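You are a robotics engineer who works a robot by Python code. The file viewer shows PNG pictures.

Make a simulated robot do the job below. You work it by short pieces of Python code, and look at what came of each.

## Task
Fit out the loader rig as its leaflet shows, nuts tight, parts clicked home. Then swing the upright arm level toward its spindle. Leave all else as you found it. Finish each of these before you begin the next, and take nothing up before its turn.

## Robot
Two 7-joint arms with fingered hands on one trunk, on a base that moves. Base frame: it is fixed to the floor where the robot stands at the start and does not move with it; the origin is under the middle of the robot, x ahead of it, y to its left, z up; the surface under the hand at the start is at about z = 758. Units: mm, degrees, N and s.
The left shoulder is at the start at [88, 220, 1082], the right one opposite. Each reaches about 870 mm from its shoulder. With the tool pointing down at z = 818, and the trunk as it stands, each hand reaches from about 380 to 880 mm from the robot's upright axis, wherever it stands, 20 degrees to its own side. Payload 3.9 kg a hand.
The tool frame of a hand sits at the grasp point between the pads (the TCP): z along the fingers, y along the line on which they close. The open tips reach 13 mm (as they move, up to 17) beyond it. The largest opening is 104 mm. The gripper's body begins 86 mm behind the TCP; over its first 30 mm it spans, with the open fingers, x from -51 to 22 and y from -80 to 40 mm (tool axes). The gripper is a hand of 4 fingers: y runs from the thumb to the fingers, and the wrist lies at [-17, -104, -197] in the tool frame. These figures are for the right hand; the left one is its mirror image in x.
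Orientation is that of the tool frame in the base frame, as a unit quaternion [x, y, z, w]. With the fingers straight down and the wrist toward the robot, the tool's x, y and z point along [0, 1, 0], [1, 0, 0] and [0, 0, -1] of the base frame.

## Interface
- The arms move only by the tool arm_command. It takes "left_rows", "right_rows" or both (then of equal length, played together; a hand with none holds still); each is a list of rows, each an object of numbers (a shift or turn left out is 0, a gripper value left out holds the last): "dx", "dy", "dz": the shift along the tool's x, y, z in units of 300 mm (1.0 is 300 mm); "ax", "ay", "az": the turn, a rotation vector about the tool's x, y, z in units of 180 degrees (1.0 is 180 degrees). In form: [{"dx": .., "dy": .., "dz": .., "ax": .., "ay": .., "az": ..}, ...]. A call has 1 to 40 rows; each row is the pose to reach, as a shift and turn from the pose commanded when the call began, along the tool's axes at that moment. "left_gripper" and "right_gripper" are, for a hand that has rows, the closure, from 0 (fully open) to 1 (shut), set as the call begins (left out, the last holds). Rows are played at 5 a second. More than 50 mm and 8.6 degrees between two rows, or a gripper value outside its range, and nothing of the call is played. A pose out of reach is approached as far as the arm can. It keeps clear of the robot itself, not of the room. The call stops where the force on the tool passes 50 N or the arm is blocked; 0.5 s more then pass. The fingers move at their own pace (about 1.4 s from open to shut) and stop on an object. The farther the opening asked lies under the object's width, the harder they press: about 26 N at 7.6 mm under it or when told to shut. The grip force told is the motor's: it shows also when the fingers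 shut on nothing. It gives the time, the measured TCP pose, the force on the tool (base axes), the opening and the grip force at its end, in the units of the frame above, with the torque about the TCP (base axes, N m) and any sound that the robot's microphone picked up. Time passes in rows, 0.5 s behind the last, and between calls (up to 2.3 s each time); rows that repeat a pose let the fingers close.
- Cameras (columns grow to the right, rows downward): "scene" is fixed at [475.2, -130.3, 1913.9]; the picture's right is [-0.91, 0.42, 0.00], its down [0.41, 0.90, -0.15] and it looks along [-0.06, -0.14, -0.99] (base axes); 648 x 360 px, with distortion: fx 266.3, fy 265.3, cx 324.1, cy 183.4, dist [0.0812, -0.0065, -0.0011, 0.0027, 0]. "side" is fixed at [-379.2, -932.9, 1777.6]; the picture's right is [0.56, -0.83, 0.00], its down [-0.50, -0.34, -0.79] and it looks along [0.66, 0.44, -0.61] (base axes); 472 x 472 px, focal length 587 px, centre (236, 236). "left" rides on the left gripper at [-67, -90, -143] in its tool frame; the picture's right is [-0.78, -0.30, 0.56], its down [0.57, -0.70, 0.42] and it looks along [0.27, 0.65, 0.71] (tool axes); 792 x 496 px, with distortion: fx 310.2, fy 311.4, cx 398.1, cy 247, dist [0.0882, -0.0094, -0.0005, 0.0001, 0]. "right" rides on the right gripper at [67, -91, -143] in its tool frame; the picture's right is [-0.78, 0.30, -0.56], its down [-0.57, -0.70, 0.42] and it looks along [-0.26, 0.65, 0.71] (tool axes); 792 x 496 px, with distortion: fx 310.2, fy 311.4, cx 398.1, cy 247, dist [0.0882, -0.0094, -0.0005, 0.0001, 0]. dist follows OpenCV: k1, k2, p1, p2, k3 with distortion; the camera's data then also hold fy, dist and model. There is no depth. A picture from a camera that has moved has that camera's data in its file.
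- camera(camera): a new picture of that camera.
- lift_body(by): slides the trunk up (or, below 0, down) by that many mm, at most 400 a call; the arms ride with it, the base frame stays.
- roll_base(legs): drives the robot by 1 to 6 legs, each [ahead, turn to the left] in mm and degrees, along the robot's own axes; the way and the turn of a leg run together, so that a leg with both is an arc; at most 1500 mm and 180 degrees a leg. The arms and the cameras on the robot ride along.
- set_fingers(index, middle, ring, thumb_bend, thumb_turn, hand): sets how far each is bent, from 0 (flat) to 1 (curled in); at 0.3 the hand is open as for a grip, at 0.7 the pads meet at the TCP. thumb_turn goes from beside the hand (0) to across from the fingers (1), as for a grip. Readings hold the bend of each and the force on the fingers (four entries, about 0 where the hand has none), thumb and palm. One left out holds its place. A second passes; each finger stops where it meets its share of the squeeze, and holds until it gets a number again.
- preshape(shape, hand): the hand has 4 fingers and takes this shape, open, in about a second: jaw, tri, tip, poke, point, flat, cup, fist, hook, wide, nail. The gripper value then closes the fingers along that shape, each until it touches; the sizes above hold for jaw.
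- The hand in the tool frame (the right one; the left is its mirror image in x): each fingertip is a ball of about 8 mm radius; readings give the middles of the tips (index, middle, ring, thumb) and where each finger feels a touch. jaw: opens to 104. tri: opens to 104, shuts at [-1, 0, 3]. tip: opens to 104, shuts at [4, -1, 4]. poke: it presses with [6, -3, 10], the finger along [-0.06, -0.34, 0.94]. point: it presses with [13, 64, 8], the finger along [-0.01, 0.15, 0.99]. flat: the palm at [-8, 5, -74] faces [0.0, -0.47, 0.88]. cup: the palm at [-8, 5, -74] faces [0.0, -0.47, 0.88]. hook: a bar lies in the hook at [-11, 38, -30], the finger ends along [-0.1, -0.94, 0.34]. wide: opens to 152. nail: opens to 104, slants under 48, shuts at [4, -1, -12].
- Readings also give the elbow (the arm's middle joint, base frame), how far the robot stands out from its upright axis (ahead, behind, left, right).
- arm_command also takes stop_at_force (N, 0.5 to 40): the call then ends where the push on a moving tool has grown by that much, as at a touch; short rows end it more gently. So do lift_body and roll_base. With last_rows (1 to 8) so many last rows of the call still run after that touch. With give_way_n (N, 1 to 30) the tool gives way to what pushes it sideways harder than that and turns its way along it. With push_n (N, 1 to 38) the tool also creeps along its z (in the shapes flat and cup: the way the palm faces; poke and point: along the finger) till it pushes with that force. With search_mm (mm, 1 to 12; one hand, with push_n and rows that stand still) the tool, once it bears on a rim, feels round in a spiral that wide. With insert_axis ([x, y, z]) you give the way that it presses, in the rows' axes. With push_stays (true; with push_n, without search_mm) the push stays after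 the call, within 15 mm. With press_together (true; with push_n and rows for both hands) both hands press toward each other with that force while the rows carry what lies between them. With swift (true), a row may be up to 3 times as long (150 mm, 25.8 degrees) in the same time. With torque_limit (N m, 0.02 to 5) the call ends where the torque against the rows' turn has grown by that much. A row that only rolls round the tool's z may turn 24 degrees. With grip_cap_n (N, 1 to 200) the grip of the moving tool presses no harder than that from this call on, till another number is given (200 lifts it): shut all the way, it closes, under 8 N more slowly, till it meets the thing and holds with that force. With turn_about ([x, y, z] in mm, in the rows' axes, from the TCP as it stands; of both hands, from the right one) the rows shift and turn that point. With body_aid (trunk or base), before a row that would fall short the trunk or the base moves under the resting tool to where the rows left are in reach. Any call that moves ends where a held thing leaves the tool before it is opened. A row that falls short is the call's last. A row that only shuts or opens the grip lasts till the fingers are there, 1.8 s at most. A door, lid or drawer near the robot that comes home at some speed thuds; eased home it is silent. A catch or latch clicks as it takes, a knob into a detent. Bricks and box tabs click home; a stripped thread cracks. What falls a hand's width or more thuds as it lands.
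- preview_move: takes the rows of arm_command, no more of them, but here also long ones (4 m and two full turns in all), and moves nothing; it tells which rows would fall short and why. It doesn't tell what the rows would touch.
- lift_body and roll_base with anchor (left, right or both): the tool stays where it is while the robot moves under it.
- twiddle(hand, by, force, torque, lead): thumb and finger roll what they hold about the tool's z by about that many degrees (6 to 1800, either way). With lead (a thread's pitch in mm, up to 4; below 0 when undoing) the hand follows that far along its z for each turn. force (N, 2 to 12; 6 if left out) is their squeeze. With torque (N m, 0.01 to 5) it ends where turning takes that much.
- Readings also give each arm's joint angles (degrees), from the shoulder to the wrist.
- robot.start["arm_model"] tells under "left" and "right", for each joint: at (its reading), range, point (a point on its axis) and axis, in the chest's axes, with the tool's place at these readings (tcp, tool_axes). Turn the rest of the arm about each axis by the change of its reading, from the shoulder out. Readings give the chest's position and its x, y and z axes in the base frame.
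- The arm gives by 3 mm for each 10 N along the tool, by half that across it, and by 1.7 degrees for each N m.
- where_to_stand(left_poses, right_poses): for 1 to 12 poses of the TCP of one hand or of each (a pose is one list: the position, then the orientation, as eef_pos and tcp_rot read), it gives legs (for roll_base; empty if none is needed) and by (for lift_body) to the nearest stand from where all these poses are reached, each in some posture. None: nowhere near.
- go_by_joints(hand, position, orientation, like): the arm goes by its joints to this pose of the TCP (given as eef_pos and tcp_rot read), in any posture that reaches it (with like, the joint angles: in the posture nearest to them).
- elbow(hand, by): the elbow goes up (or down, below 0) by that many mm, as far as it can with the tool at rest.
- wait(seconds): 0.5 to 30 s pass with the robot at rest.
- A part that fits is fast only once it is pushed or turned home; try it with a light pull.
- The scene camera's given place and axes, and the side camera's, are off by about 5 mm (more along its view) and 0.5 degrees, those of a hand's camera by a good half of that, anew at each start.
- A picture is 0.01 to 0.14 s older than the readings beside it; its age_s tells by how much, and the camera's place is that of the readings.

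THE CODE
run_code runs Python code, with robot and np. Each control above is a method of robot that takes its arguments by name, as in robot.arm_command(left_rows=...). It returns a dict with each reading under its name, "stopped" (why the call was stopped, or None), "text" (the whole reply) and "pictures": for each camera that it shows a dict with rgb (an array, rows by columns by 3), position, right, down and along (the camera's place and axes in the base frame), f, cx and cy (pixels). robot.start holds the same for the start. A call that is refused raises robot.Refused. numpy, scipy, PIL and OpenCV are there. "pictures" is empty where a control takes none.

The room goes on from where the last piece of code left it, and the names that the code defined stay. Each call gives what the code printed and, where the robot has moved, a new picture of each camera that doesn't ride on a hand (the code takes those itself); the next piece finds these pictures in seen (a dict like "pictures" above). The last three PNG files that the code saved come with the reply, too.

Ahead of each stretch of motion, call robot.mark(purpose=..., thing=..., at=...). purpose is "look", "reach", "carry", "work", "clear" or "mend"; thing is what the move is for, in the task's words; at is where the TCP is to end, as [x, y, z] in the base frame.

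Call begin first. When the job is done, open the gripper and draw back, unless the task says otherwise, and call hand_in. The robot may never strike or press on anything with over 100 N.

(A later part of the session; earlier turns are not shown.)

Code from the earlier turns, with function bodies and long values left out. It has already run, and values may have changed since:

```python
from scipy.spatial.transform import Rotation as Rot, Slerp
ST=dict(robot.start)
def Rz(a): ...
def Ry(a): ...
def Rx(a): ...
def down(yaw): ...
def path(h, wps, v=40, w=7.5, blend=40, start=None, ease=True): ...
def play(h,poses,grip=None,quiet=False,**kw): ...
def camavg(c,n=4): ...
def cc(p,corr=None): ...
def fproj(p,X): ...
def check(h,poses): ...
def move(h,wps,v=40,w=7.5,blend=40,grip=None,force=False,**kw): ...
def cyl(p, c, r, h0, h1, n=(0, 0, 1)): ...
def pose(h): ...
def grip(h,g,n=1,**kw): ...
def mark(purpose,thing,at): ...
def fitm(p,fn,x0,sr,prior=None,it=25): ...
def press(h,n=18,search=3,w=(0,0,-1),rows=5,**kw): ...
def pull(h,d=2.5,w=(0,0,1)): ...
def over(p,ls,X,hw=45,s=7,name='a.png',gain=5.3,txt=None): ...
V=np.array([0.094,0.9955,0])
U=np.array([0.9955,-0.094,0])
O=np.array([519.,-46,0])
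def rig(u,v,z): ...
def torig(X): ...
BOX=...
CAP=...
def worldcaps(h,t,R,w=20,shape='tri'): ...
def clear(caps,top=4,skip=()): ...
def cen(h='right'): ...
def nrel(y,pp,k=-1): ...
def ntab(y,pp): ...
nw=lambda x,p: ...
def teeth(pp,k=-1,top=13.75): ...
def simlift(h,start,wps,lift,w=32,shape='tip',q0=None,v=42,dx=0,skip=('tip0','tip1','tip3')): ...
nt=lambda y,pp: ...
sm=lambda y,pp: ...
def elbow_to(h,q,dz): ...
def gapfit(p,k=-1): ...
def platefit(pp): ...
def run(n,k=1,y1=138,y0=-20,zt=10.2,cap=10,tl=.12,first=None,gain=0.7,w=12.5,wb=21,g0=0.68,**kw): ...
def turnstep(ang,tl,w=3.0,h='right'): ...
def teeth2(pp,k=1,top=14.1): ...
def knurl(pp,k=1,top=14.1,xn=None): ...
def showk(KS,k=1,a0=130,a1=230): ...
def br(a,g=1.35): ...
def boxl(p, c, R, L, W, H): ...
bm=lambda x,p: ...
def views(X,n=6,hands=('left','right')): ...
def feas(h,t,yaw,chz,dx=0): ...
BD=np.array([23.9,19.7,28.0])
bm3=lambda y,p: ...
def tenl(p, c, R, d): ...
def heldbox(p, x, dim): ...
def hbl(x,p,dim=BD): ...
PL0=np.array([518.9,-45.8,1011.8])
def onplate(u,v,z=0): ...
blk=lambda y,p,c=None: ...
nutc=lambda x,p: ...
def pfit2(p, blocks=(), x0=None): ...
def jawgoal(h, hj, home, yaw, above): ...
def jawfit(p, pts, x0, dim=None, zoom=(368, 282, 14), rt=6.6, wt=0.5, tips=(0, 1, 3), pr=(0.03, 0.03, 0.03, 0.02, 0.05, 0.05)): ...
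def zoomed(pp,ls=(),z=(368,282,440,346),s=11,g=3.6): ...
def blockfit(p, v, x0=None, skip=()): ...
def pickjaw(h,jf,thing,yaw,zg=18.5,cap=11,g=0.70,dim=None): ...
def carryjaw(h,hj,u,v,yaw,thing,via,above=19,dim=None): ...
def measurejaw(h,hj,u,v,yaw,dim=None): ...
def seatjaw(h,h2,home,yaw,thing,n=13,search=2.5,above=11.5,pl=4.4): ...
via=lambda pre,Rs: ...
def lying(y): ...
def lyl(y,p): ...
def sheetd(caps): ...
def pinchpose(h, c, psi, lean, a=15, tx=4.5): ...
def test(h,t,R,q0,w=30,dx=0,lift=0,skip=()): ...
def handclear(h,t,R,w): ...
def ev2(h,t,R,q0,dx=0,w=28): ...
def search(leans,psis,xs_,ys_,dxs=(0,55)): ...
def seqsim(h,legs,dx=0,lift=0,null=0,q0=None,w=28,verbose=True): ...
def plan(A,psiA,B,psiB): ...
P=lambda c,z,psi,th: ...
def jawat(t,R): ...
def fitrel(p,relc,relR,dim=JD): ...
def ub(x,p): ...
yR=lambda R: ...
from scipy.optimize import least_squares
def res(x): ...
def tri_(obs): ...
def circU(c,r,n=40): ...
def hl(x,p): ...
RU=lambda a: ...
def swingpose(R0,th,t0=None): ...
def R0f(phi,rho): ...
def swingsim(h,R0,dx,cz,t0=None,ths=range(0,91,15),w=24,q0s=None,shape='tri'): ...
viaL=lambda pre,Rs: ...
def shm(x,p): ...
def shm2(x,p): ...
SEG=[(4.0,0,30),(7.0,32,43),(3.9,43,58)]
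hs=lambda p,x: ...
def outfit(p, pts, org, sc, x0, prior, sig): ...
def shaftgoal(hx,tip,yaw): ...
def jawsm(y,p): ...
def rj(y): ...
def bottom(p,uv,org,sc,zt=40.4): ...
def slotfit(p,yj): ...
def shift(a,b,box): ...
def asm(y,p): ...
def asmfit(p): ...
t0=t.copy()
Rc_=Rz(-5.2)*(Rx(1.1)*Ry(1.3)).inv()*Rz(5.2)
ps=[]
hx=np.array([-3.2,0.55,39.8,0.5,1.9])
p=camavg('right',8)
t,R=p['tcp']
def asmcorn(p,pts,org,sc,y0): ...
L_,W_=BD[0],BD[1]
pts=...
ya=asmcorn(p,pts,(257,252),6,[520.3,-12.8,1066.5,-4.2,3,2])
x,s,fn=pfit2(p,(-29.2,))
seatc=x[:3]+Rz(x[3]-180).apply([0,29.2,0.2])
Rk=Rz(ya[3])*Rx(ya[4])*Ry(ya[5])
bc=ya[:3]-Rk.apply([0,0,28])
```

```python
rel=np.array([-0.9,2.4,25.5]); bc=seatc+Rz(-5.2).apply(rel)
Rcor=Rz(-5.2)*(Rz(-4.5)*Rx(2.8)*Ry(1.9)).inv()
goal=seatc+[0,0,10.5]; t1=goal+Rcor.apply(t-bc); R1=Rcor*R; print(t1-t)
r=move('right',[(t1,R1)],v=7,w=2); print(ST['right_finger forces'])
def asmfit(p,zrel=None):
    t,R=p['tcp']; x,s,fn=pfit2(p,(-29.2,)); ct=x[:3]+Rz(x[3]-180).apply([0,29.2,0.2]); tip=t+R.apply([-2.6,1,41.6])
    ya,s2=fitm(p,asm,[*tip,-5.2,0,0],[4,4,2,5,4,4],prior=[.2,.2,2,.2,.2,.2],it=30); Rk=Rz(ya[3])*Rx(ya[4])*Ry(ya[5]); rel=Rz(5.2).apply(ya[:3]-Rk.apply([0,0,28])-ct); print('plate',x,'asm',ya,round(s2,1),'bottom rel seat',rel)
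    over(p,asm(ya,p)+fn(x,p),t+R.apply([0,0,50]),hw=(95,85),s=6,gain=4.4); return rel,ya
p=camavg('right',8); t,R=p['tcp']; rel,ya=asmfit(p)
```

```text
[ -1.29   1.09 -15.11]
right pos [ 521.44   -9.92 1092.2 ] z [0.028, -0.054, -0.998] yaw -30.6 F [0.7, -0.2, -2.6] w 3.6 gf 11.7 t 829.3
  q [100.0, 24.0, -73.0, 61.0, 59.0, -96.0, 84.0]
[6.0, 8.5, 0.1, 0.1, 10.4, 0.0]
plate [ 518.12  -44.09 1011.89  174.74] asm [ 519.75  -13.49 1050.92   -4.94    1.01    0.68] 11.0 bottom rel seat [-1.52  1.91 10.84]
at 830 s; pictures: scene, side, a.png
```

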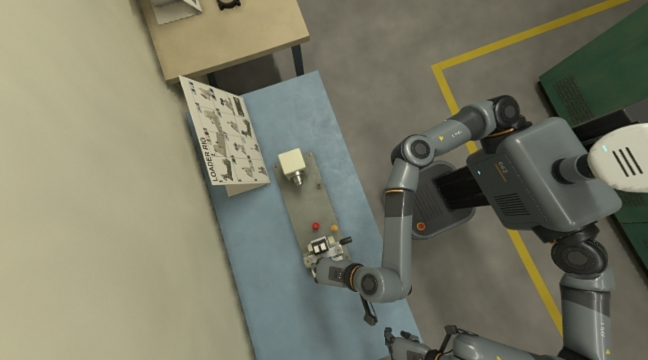

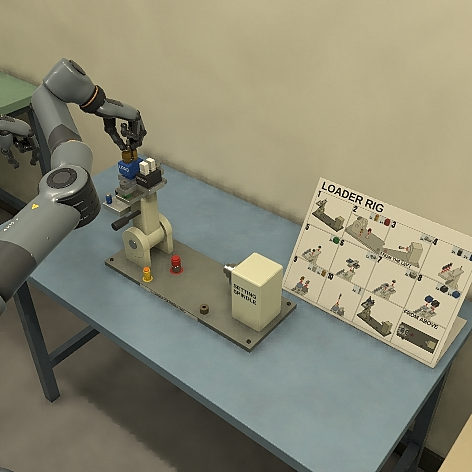

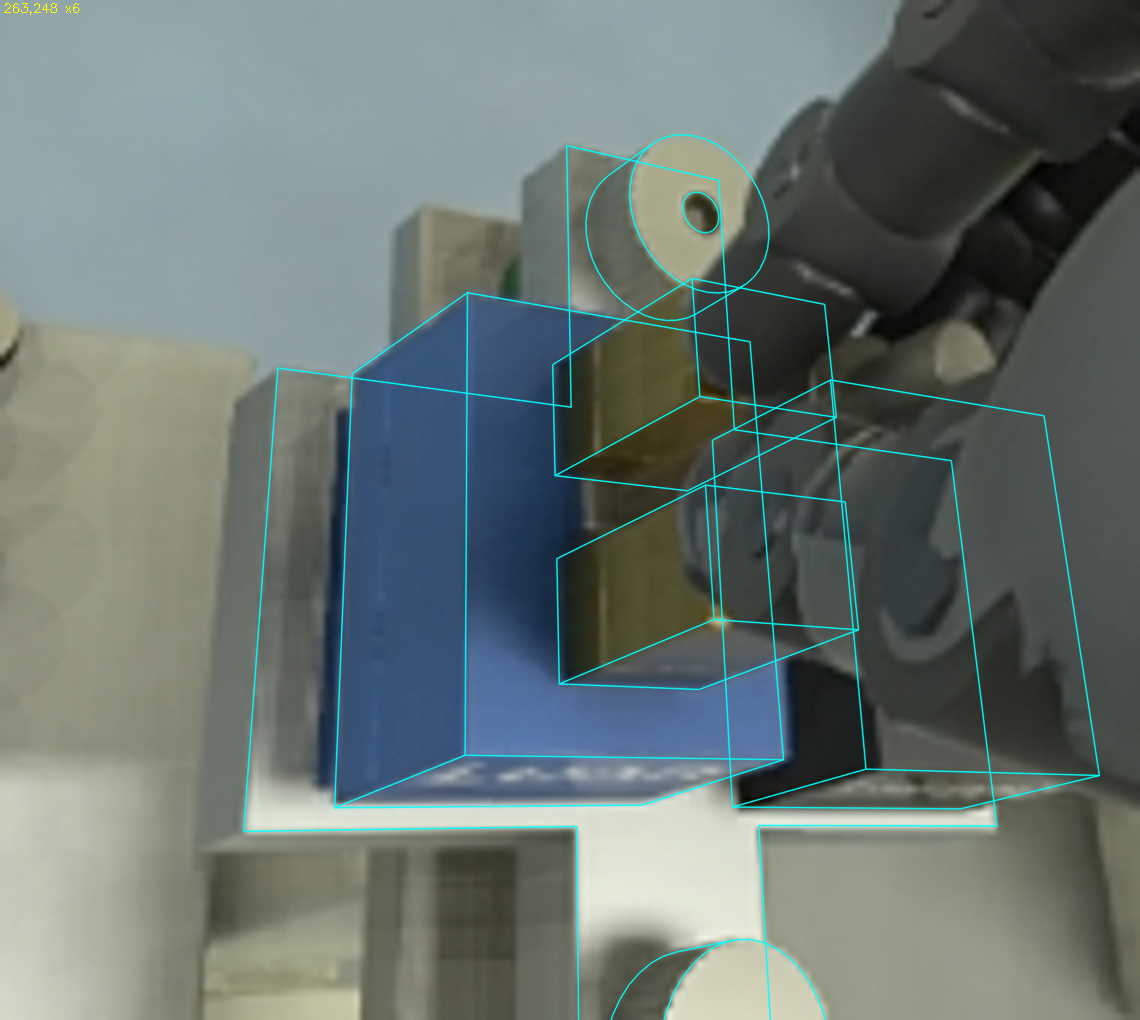

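```python
d=Rz(-5.2).apply([1.1,-1.2,0]); t0=t.copy()
mark('mend','blue block',t+d-[0,0,10])
r=play('right',[(t+d+[0,0,-z],R) for z in(0.5,1.5,3.5,5.5)],stop_at_force=3.0); print(ST['right_finger forces'],ST['right_moment'])
p=camavg('right',8); t,R=p['tcp']; print(t-t0); rel,ya=asmfit(p)
```

```text
right pos [ 522.02  -10.47 1086.06] z [0.026, -0.054, -0.998] yaw -30.5 F [0.4, 0.4, -2.2] w 3.4 gf 11.8 t 831.0
[7.1, 8.2, 0.0, 0.1, 10.0, 0.0] [0.03, 0.0, -0.01]
[ 0.58 -0.56 -6.14]
plate [ 517.85  -43.61 1010.94  174.69] asm [ 520.46  -13.64 1044.71   -6.32    0.7     0.2 ] 11.0 bottom rel seat [-0.26  1.22  5.56]
at 831 s; pictures: scene, side, a.png
```

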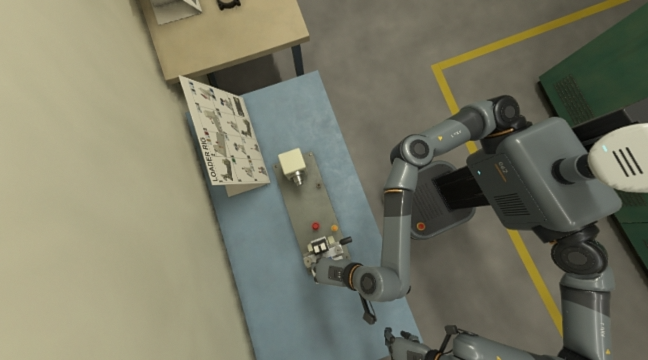

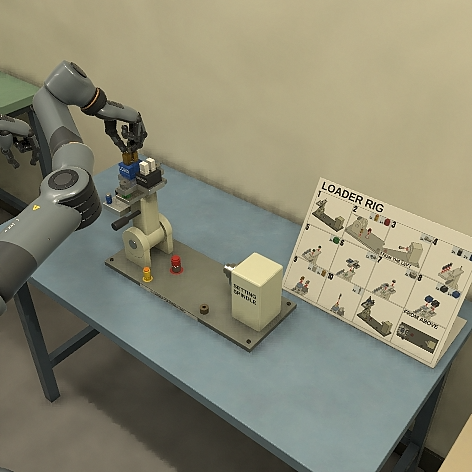

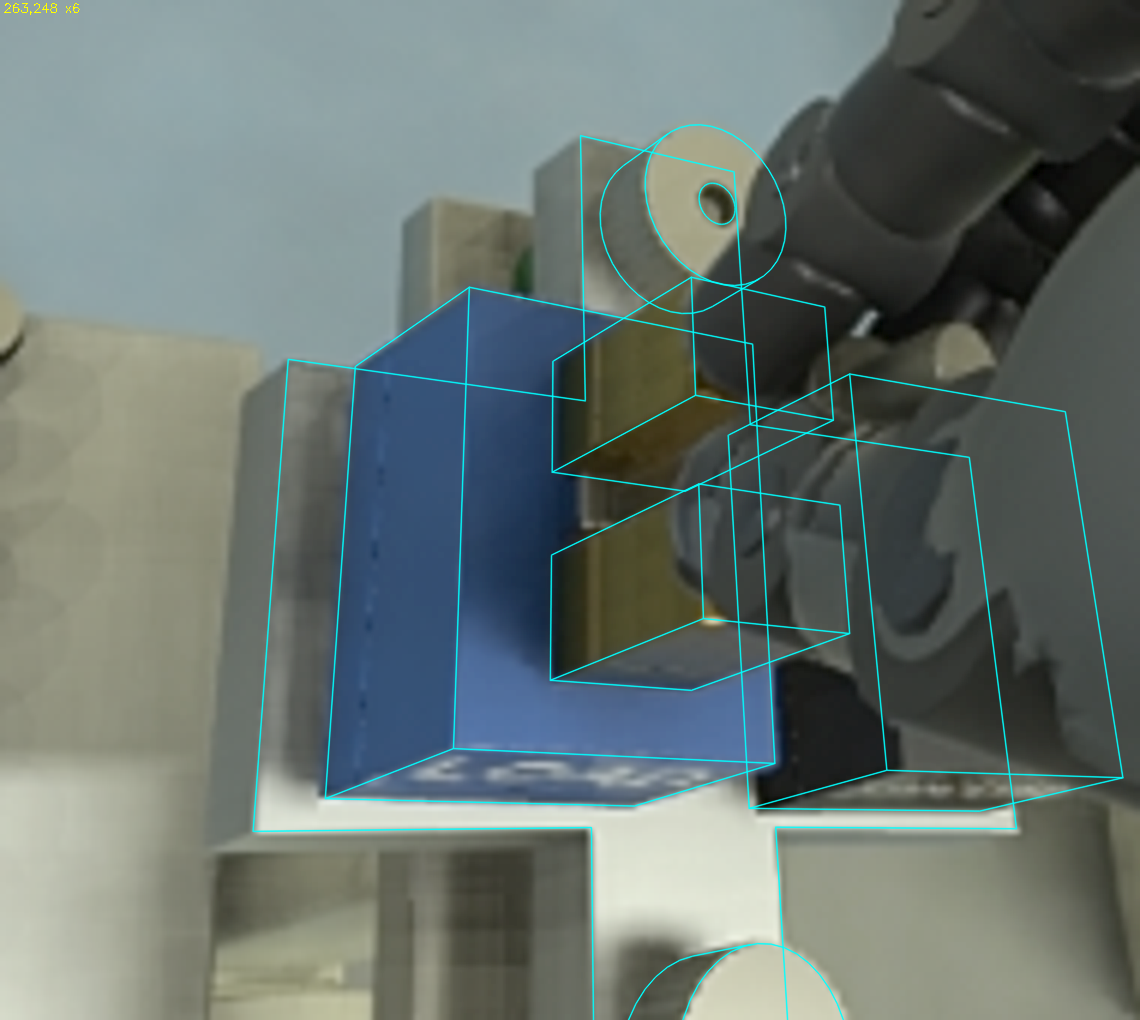

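```python
t0=t.copy(); r=press('right',18,1.5); print(ST['right_touch'],ST['right_moment'])
p=camavg('right',8); t,R=p['tcp']; print(t-t0); rel,ya=asmfit(p)
```

```text
right pos [ 519.32  -10.12 1083.5 ] z [0.033, -0.054, -0.998] yaw -30.6 F [0.9, 0.5, 3.6] w 4.3 gf 12.3 t 848.0
  > the right tool went since the first touch: [-1.2, 0.0, -0.3]
  moved [-2.7   0.36 -2.56] ff [8.8, 10.1, 0.0, 0.0, 10.2, 0.0] meanF [0.96, 0.2, 2.81]
[[3.0, 4.5, 5.0], [-9.1, 7.2, 2.9], None, [-2.8, -5.2, 2.6]] [0.01, -0.06, 0.0]
[-2.7   0.36 -2.56]
plate [ 516.84  -43.55 1012.16  174.86] asm [ 518.6   -14.06 1042.21   -4.69    0.49   -0.92] 11.0 bottom rel seat [-0.44  0.57  1.85]
at 848 s; pictures: scene, side, a.png
```

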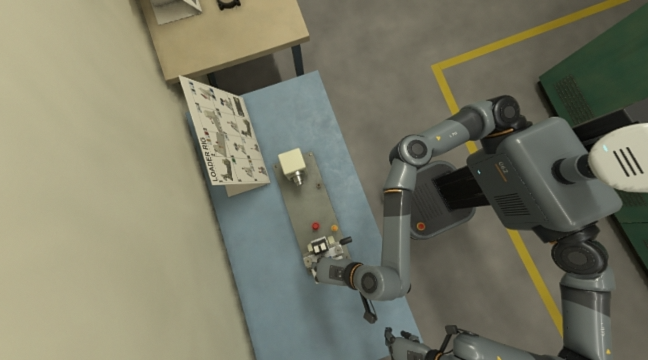

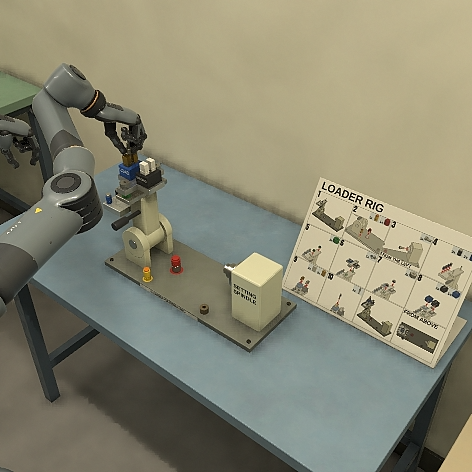

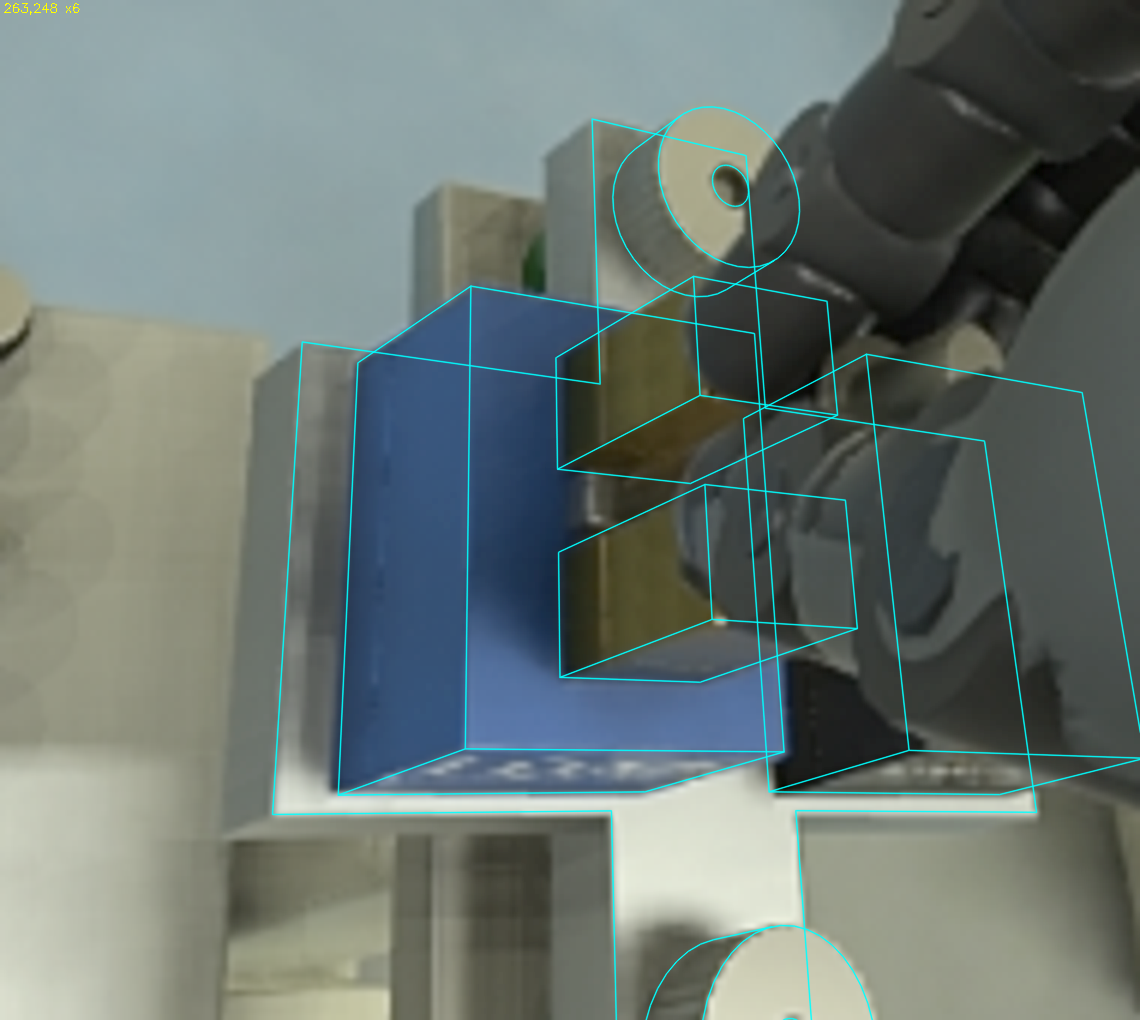

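```python
t0=t.copy(); r=press('right',17,0,rows=6); print(ST['right_touch'],ST['right_moment'])
p=camavg('right',8); t,R=p['tcp']; print(t-t0); rel,ya=asmfit(p)
```

```text
right pos [ 522.3   -10.05 1082.03] z [0.04, -0.055, -0.998] yaw -30.8 F [4.7, 1.6, 13.8] w 4.7 gf 12.0 t 849.4
  moved [ 2.98  0.07 -1.47] ff [12.4, 11.6, 0.0, 0.0, 15.5, 0.0] meanF [3.24, 0.94, 11.5]
[[4.2, 6.6, 5.5], [-7.9, 8.5, 2.2], None, [-1.1, -8.1, 7.0]] [0.06, 0.02, 0.03]
[ 2.98  0.07 -1.47]
plate [ 519.17  -43.48 1011.77  174.85] asm [ 521.64  -14.57 1040.59   -5.18    0.3     0.03] 10.9 bottom rel seat [-0.15 -0.04  0.63]
at 849 s; pictures: scene, side, a.png
```

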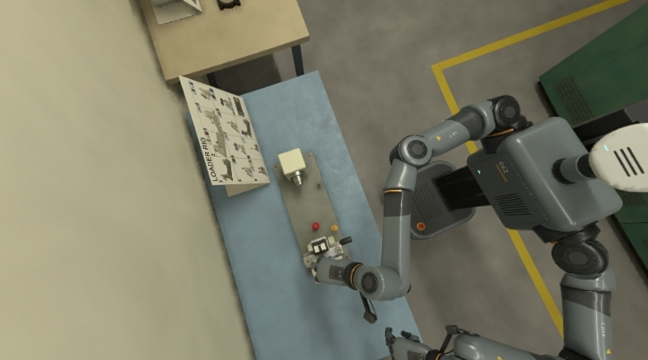

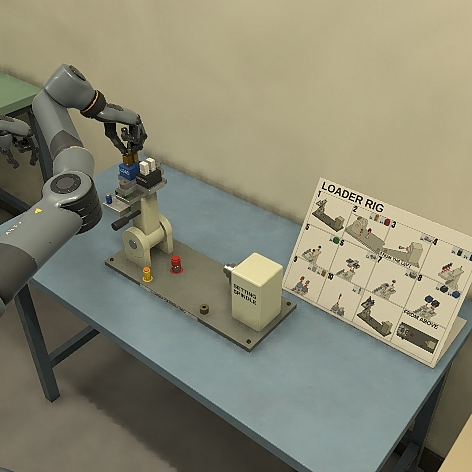

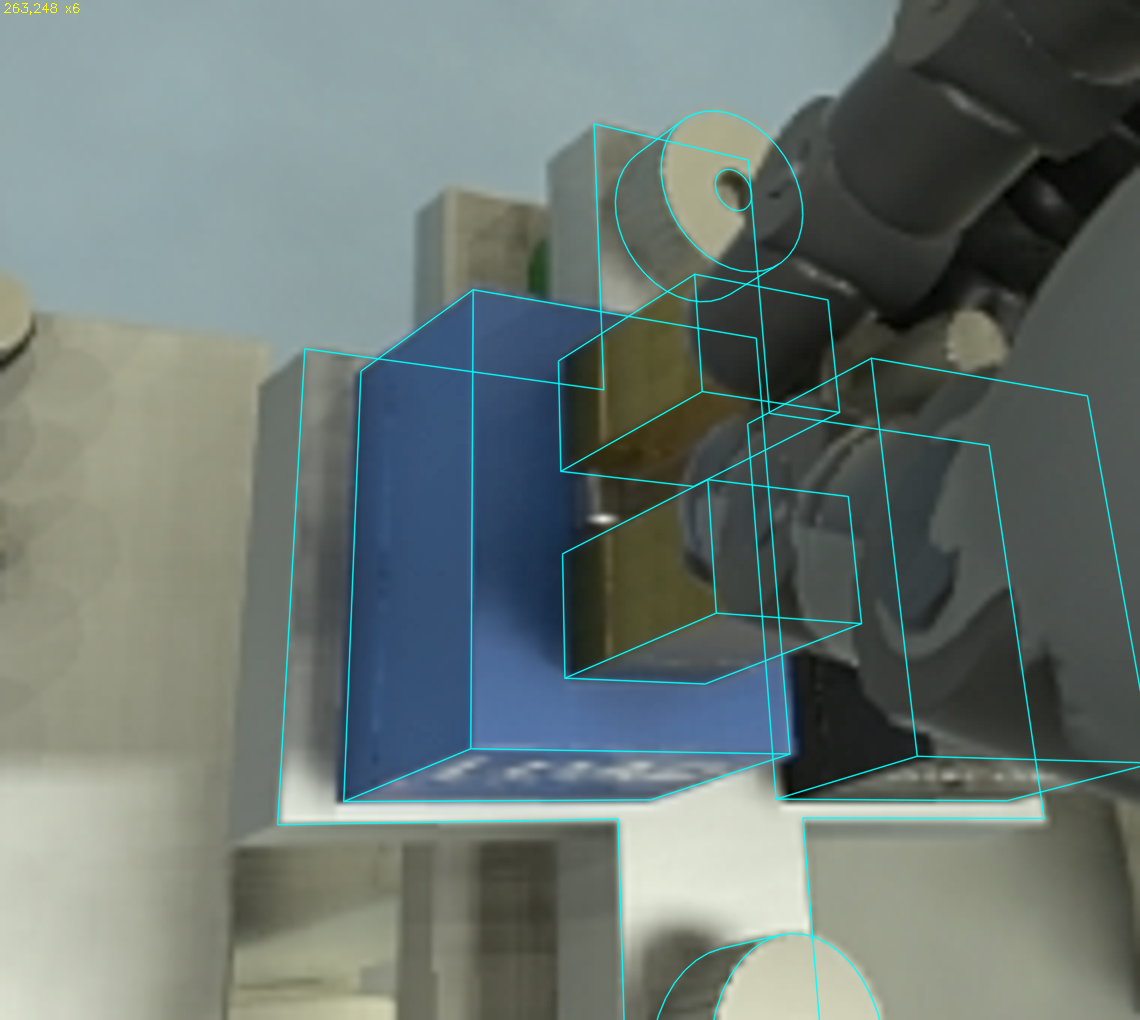

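```python
CAP['shaft']=(onplate(0,29.2,28.2),onplate(0,29.2,86),4); CAP['collar']=(onplate(0,29.2,64),onplate(0,29.2,67),8.5)
x,s,fn=pfit2(p,(-29.2,)); print(x); topc=x[:3]+Rz(x[3]-180).apply([0,29.2,28.2]); off=topc-onplate(0,29.2,28.2); print('offset of this frame',off)
for dv in(0,3,5):
    Rb=down(-5.2); tg=onplate(0,29.2+dv,28.2-1.5)-Rb.apply([-1.5,0,0])
    for w in(46,62): print(dv,w,clear(worldcaps('right',tg,Rb,w,'tri'),7,('blue',)))
seqsim('right',[('grip',[(t+[0,0,4],down(-18)),(tg+[0,0,20],Rb),(tg,Rb)])],w=62)
```

```text
[ 519.17  -43.48 1011.77  174.85]
offset of this frame [ 0.22  2.32 -0.03]
0 46 [('palm', 'shaft', 2), ('f2', 'w1', 3), ('tip0', 'g2', 5), ('tip1', 'g2', 5), ('f0', 'g2', 6), ('f1', 'g2', 6), ('tip3', 'g1', 6)]
0 62 [('palm', 'shaft', 2), ('f2', 'w1', 3), ('tip1', 'nutF', 3), ('f1', 'g2', 9), ('f1', 'shaft', 9), ('f0', 'g2', 9), ('f2', 'w2', 9)]
3 46 [('palm', 'shaft', 2), ('tip1', 'g2', 5), ('tip0', 'g2', 6), ('f1', 'g2', 6), ('tip3', 'g1', 6), ('f0', 'g2', 6), ('f2', 'w1', 6)]
3 62 [('palm', 'shaft', 2), ('tip1', 'nutF', 5), ('f2', 'w1', 6), ('f1', 'shaft', 8), ('f2', 'collar', 8), ('f2', 'g1', 9), ('f1', 'g2', 9)]
5 46 [('palm', 'shaft', 3), ('tip1', 'g2', 5), ('f1', 'g2', 6), ('tip3', 'g1', 6), ('tip0', 'g2', 6), ('f0', 'g2', 6), ('f2', 'collar', 6)]
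5 62 [('palm', 'shaft', 3), ('f2', 'collar', 6), ('f2', 'g1', 7), ('tip1', 'nutF', 7), ('f1', 'shaft', 7), ('f2', 'g2', 8), ('f2', 'w1', 8)]
   grip arm (72, 'wrist', 'shaft') hand (-12, 'f1', 'collar') m 23 e 0 [89, 33, -68, 75, 58, -80, 66]
at 849 s; pictures: none, as the robot has not moved
```

```python
mark('mend','blue block',topc)
r=play('right',[(t+np.array([2.8,1,11.0])*k,R) for k in(.5,1)])
t,R=pose('right'); Rb=down(-5.2); tg=topc+V*3+[0,0,0.5]-Rb.apply([-1.5,0,0]); print(tg-t)
up=np.r_[tg[:2],t[2]+3]
ps=[(t+[0,0,2],R),(t+[0,0,3],R)]+path('right',[(up,down(-14)),(tg+[0,0,22],Rb)],v=12,w=7,blend=4,start=(t+[0,0,3],R))
for tt,RR in ps[2:]+[(tg,Rb)]: print(clear(worldcaps('right',tt-off,RR,62,'tri'),2))
assert check('right',ps)
```

```text
right pos [ 523.1   -10.72 1081.24] z [0.029, -0.057, -0.998] yaw -30.7 F [0.0, -0.6, 0.1] w 4.3 gf 12.0 t 850.0
[ -0.88   0.8  -40.77]
[('tip3', 'g1', 14), ('tip1', 'g2', 15)]
[('tip1', 'g2', 15), ('tip3', 'g1', 15)]
[('tip1', 'g2', 14), ('tip3', 'g1', 16)]
[('tip1', 'g2', 11), ('tip0', 'g2', 13)]
[('tip1', 'g2', 12), ('tip0', 'g2', 12)]
[('tip1', 'g2', 12), ('tip0', 'g2', 12)]
[('palm', 'shaft', 4), ('tip0', 'blue', 5)]
at 850 s; pictures: scene, side
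```

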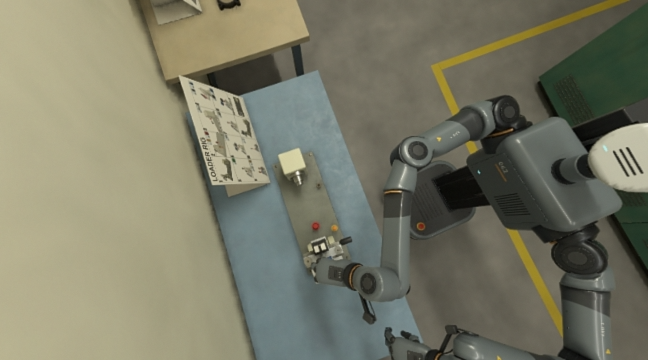

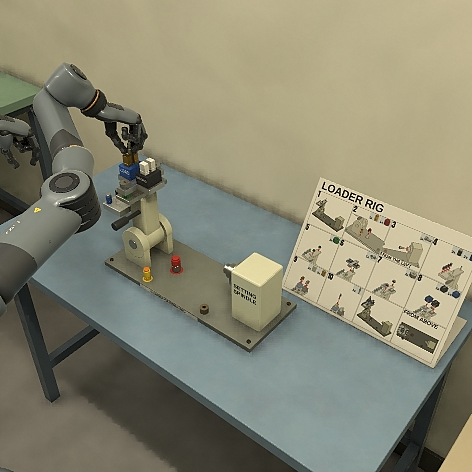

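```python
r=play('right',ps,grip=0.41)
p=camavg('right',8); t,R=p['tcp']; print(p['tips'])
x,s,fn=pfit2(p,(-29.2,)); topc=x[:3]+Rz(x[3]-180).apply([0,29.2,28.2]); print(x,s)
fa=lambda y,p: asm(np.r_[topc+[y[0],y[1],y[2]],x[3]-180+y[3],0,0],p)+sum([cyl(p,topc+[y[0],y[1],y[2]],r_,h0,h1) for r_,h0,h1 in SEG[1:]],[])
y,s2=fitm(p,fa,[0,0,0,0],[1.5,1.5,3,2],prior=[1,1,.1,.3]); print('block rel seat',y,s2)
over(p,fa(y,p)+fn(x,p),topc+[0,0,10],hw=(95,85),s=6,gain=4.4); over(p,[],topc+[0,0,10],hw=(95,85),s=6,gain=4.4,name='b.png')
```

```text
right pos [ 522.72   -9.31 1064.35] z [0.004, -0.002, -1.0] yaw -5.4 F [0.3, -0.5, -0.4] w 61.1 gf 0.0 t 852.1
[[ 10.5  39.    3.8]
 [-10.6  37.9   3.9]
 [-30.1  -6.7 -54.5]
 [  0.  -39.3   3.9]]
[ 517.55  -44.5  1012.97  174.7 ] 9.11440367787934
block rel seat [0.33 0.29 0.82 0.81] 9.421706320170008
at 852 s; pictures: scene, side, a.png, b.png
```

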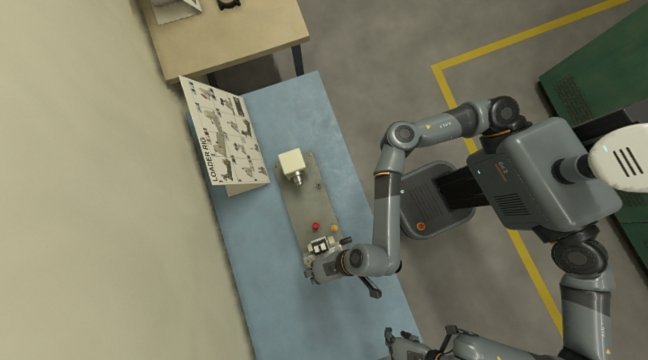

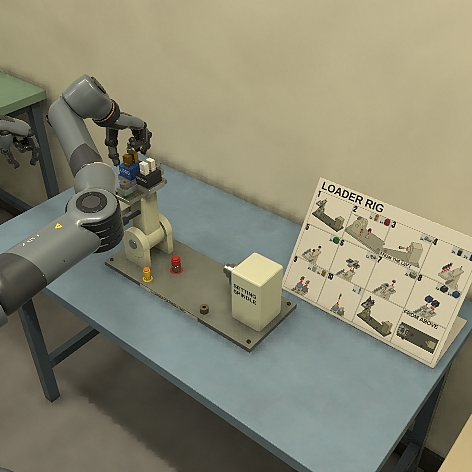

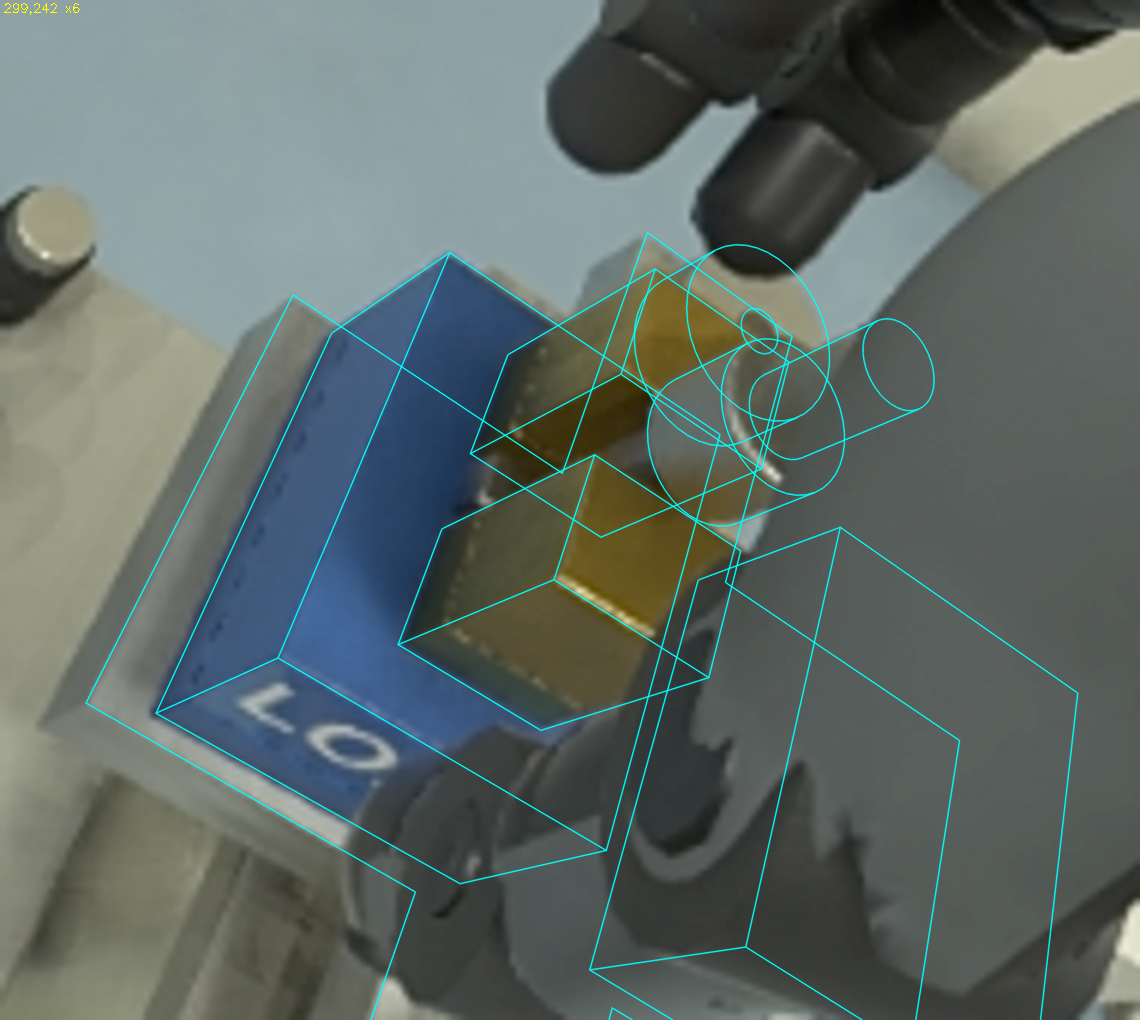

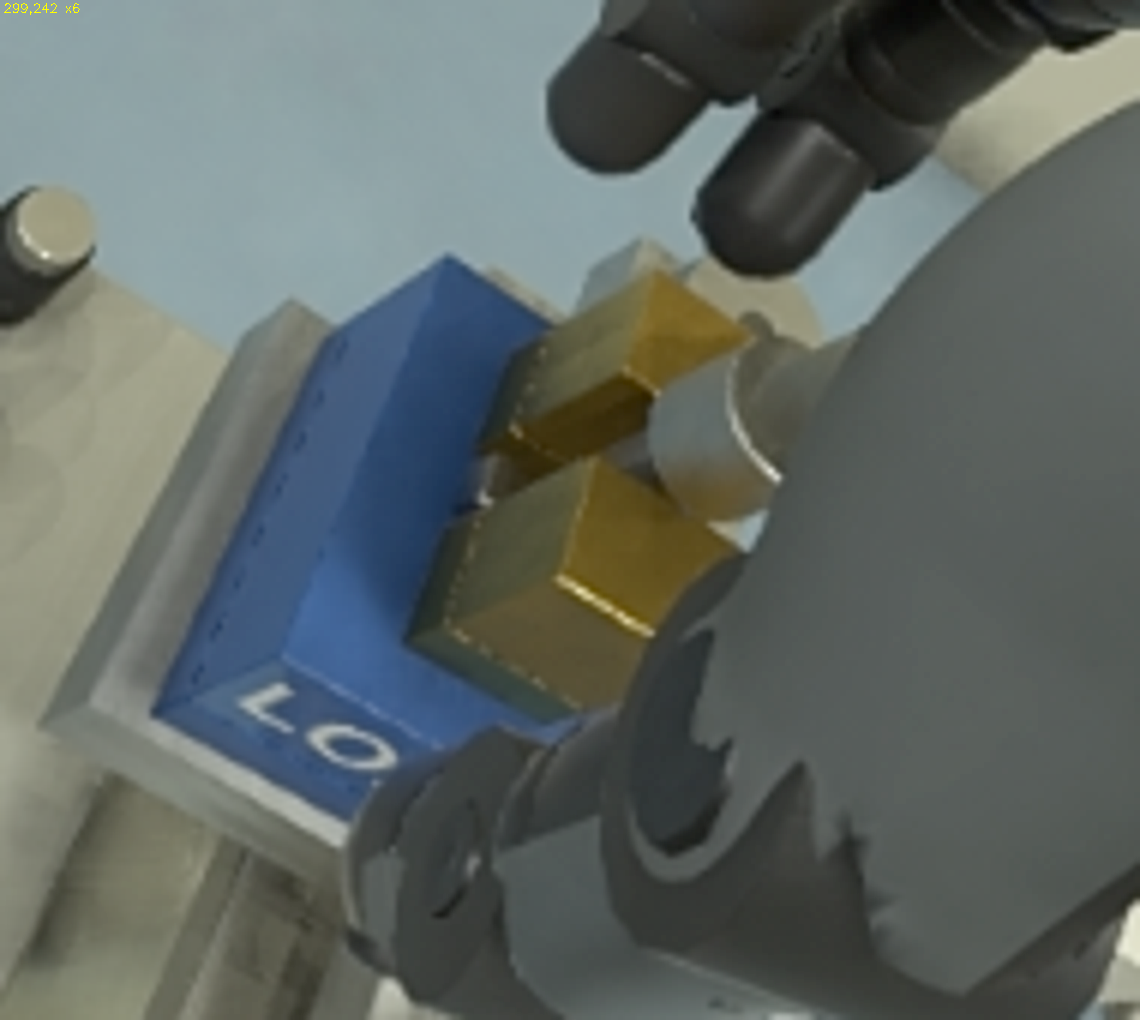

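```python
tg=topc+[0.3,0.3,0]+V*3+[0,0,0.5]-Rb.apply([-1.5,0,0]); print(tg-t)
r=move('right',[(tg,Rb)],v=6,w=3,stop_at_force=3)
if not r['stopped']:
    r=grip('right',1.0,n=2,grip_cap_n=22); print(ST['right_touch'])
    r=press('right',15,0,rows=5); print(ST['right_touch'],ST['right_moment'])
p=camavg('right',8); t,R=p['tcp']
x,s,fn=pfit2(p,(-29.2,)); topc=x[:3]+Rz(x[3]-180).apply([0,29.2,28.2]); print(x,s)
y,s2=fitm(p,fa,[0,0,0,0],[1.5,1.5,3,2],prior=[1,1,.1,.3]); print('block rel seat',y,s2)
over(p,fa(y,p)+fn(x,p),topc+[0,0,10],hw=(95,85),s=6,gain=4.4)
```

```text
[ -1.75  -1.33 -22.68]
right pos [ 521.3  -10.3 1040.9] z [-0.004, 0.002, -1.0] yaw -4.9 F [-0.1, -0.2, -0.5] w 61.1 gf 0.0 t 853.6
  q [88.0, 33.0, -67.0, 75.0, 58.0, -81.0, 66.0]
right pos [ 521.37  -10.39 1040.67] z [-0.005, 0.002, -1.0] yaw -5.0 F [1.4, -1.6, -0.7] w 40.5 gf 21.6 t 855.5
  tips [[9.3, 29.5, 4.3], [-11.1, 30.8, 3.7], [-29.7, -7.6, -61.2], [0.4, -29.3, 2.8]] ff [10.7, 10.5, 0.0, 0.0, 19.6, 0.0]
[[8.7, 25.6, 3.6], [-10.9, 25.0, 3.9], None, [0.3, -23.0, 3.0]]
right pos [ 521.72  -10.28 1039.28] z [0.007, 0.004, -1.0] yaw -5.0 F [3.9, -1.0, 15.4] w 40.5 gf 22.2 t 856.7
  > heard: snap
  moved [ 0.35  0.11 -1.39] ff [12.3, 12.1, 0.0, 0.1, 21.6, 0.1] meanF [3.22, -1.28, 11.28]
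[[8.9, 24.8, 4.1], [-11.8, 24.4, 4.6], None, [0.2, -23.1, 2.9]] [-0.04, -0.01, -0.02]
[ 518.09  -44.64 1011.57  174.78] 8.215657507003359
block rel seat [0.25 0.47 0.66 0.1 ] 8.087202295920745
at 857 s; pictures: scene, side, a.png
```

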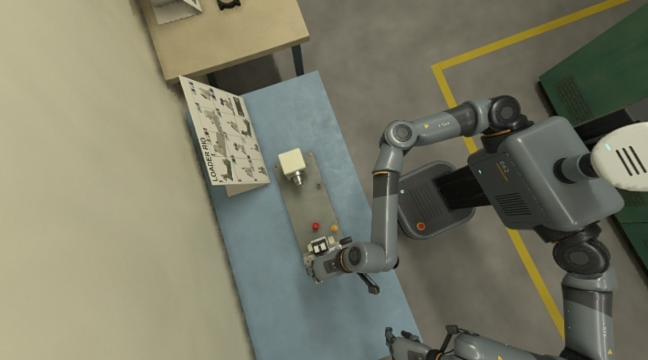

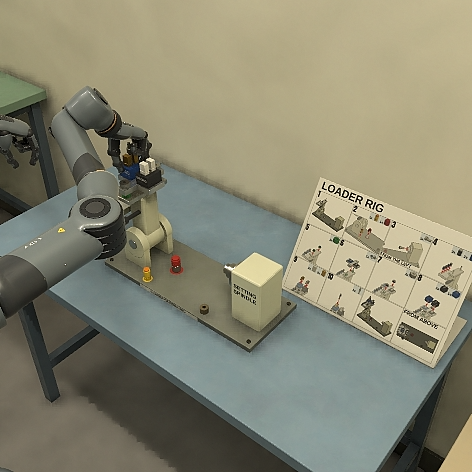

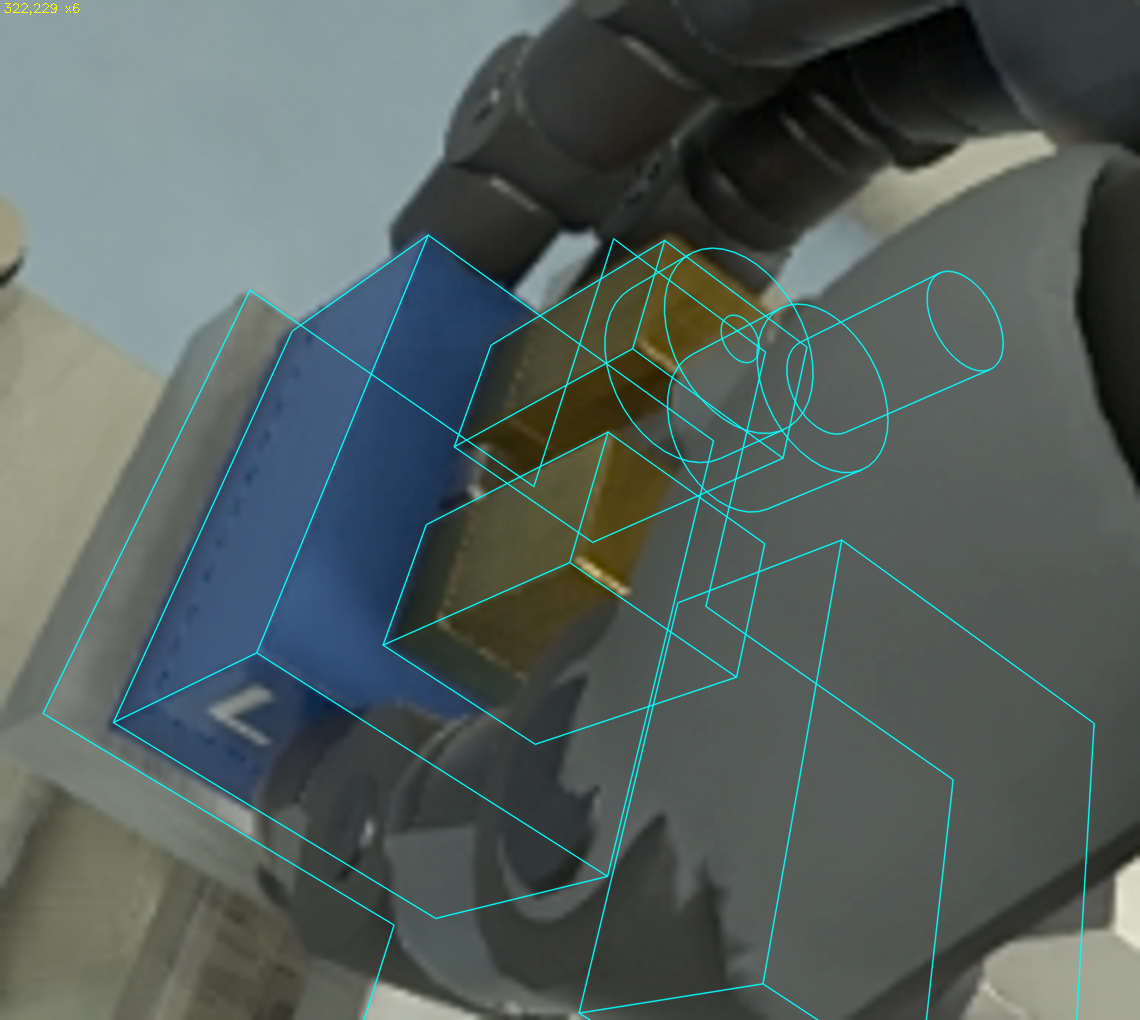

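```python
t0=t.copy()
r=play('right',[(t+np.array([2.2,-0.6,12.0])*k,R) for k in(.5,1,1,1)]); F1=np.array(ST['right_mean force']); print(F1,ST['right_force'])
need=np.clip((6.3+ST['right_force'][2])/1.5,0,5); print(need)
if need>0.8 and 'pop' not in r['text']: F=pull('right',need)
p=camavg('right',8); t,R=p['tcp']; print(t-t0,ST['right_moment'])
x,s,fn=pfit2(p,(-29.2,)); topc=x[:3]+Rz(x[3]-180).apply([0,29.2,28.2]); print(x,s)
y,s2=fitm(p,fa,[0,0,0,0],[1.5,1.5,3,2],prior=[1,1,.1,.3]); print('block rel seat',y,s2)
over(p,fa(y,p)+fn(x,p),topc+[0,0,10],hw=(95,85),s=6,gain=4.4)
```

```text
right pos [ 522.65  -10.12 1041.01] z [-0.005, 0.002, -1.0] yaw -5.0 F [-1.9, -0.2, 0.6] w 39.8 gf 22.5 t 857.6
[-2.24 -0.29  0.09] [-1.9, -0.2, 0.6]
4.6
right pos [ 523.56   -9.94 1042.15] z [-0.008, 0.003, -1.0] yaw -5.0 F [-2.8, 0.4, -7.3] w 39.0 gf 22.3 t 858.5
  pull: moved 1.1 of 4.6, force 6.6 [-2.4   0.09 -6.61]
[1.85 0.34 2.87] [0.01, 0.0, -0.04]
[ 518.44  -43.31 1013.67  174.72] 8.37859986028924
block rel seat [0.13 0.12 1.03 0.51] 8.424534195542568
at 859 s; pictures: scene, side, a.png
```

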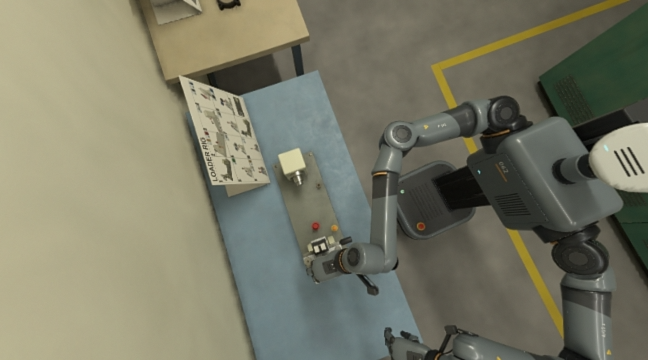

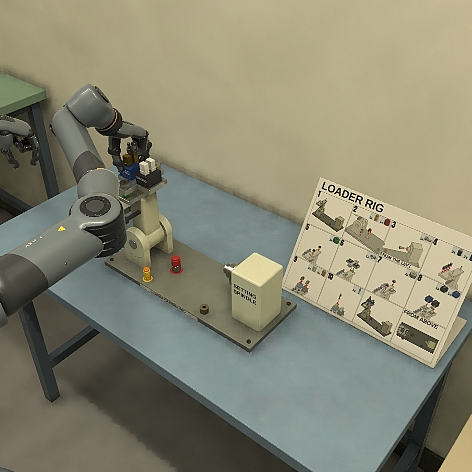

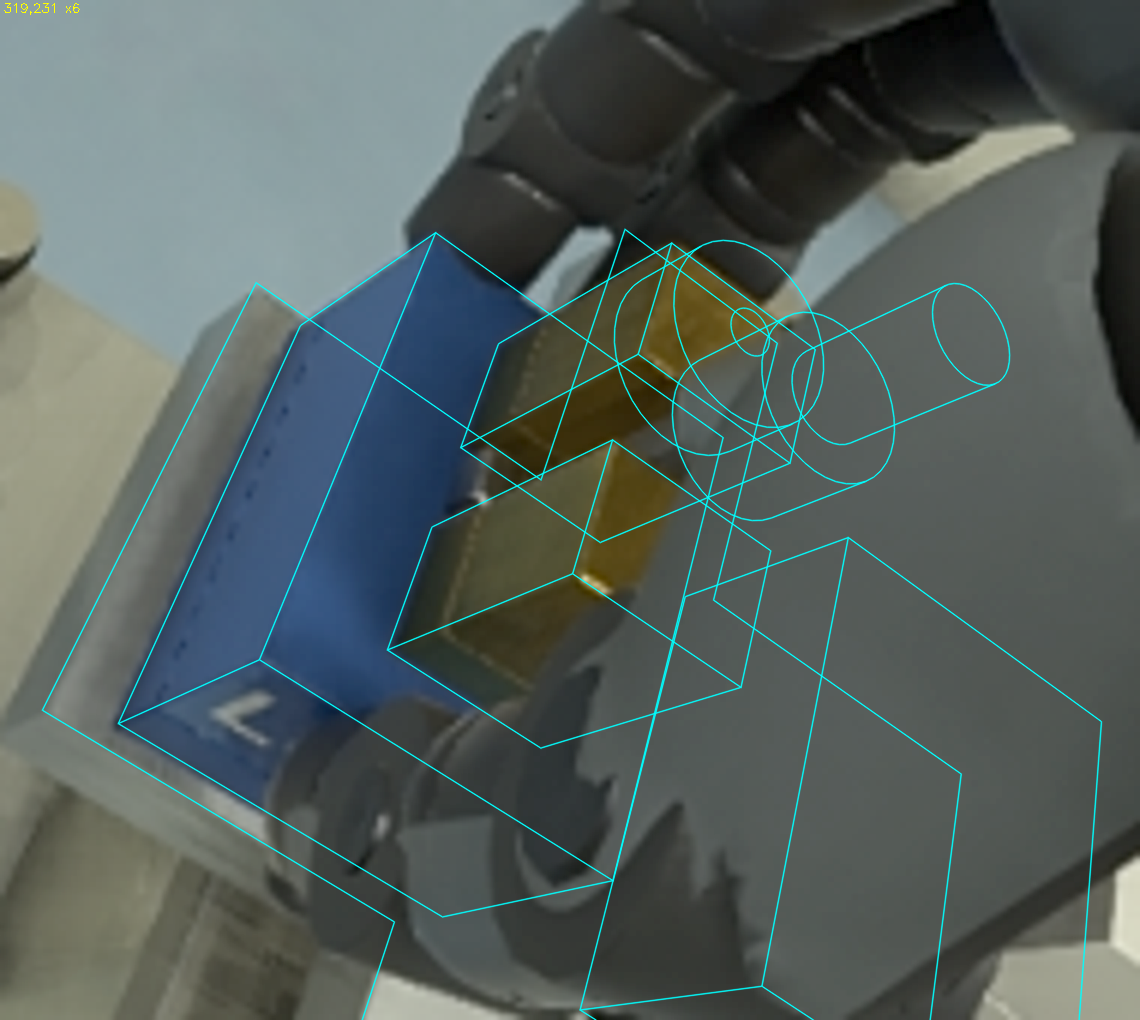

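```python
print(torig(PL0),torig(np.array([440,-103,790.])),torig(np.array([509,-145,798.])),torig(np.array([492.8,-329.8,864.7])),O,U)
MOV=tuple(k for k in list(BOX)+list(CAP) if k not in ('base','ears','spindle','table','yel','red','nose','leaf','bush'))
STATIC=('base','ears','spindle','table','yel','red','nose','leaf','bush')
PV=rig(0,-0.5,835); HC=rig(-98,-12.5,931)
for phi in(0,10):
    for rho in(40,50,60):
        R0=R0f(phi,rho); t0_=HC-R0.apply([-1.5,0,3.7])
        o=swingsim('right',R0,-200,1125,t0=t0_,ths=(0,15,30,45,60,75,90),q0s=[[92,35,-107,109,37,-93,-83]],w=22)
        print(phi,rho,o,'open at end',clear(worldcaps('right',*swingpose(R0,90,t0_),38,'tri'),2,MOV))
```

```text
[  -0.63   -0.76 1011.8 ] [-73.8  -65.12 790.  ] [  -1.16 -100.45  798.  ] [   0.08 -285.94  864.7 ] [519.6 -45.1   0. ] [ 1.   -0.09  0.  ]
0 40 (18, (19, 'tip1', 'yel', 90), [103, 25, -119, 106, 49, -97, -89], [40, 62, -79, 111, -21, -39, -36]) open at end [('tip1', 'yel', 14), ('tip0', 'yel', 15)]
0 50 (20, (19, 'tip0', 'yel', 90), [98, 30, -114, 108, 43, -95, -85], [33, 61, -71, 108, -32, -31, -24]) open at end [('tip0', 'yel', 13), ('tip1', 'yel', 16)]
0 60 (22, (17, 'tip0', 'yel', 90), [93, 35, -108, 111, 38, -93, -82], [23, 57, -60, 105, -45, -23, -11]) open at end [('tip0', 'yel', 12), ('tip1', 'yel', 19)]
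10 40 (14, (18, 'tip1', 'yel', 90), [104, 17, -123, 99, 54, -101, -80], [50, 61, -85, 114, -7, -49, -34]) open at end [('tip1', 'yel', 12), ('tip0', 'yel', 16)]
10 50 (17, (20, 'tip0', 'yel', 90), [102, 22, -118, 101, 51, -98, -75], [44, 62, -80, 113, -15, -41, -25]) open at end [('tip0', 'yel', 14), ('tip1', 'yel', 15)]
10 60 (19, (18, 'tip0', 'yel', 90), [99, 27, -114, 104, 46, -96, -71], [36, 62, -73, 111, -24, -33, -14]) open at end [('tip0', 'yel', 13), ('tip1', 'yel', 18)]
at 859 s; pictures: none, as the robot has not moved
```

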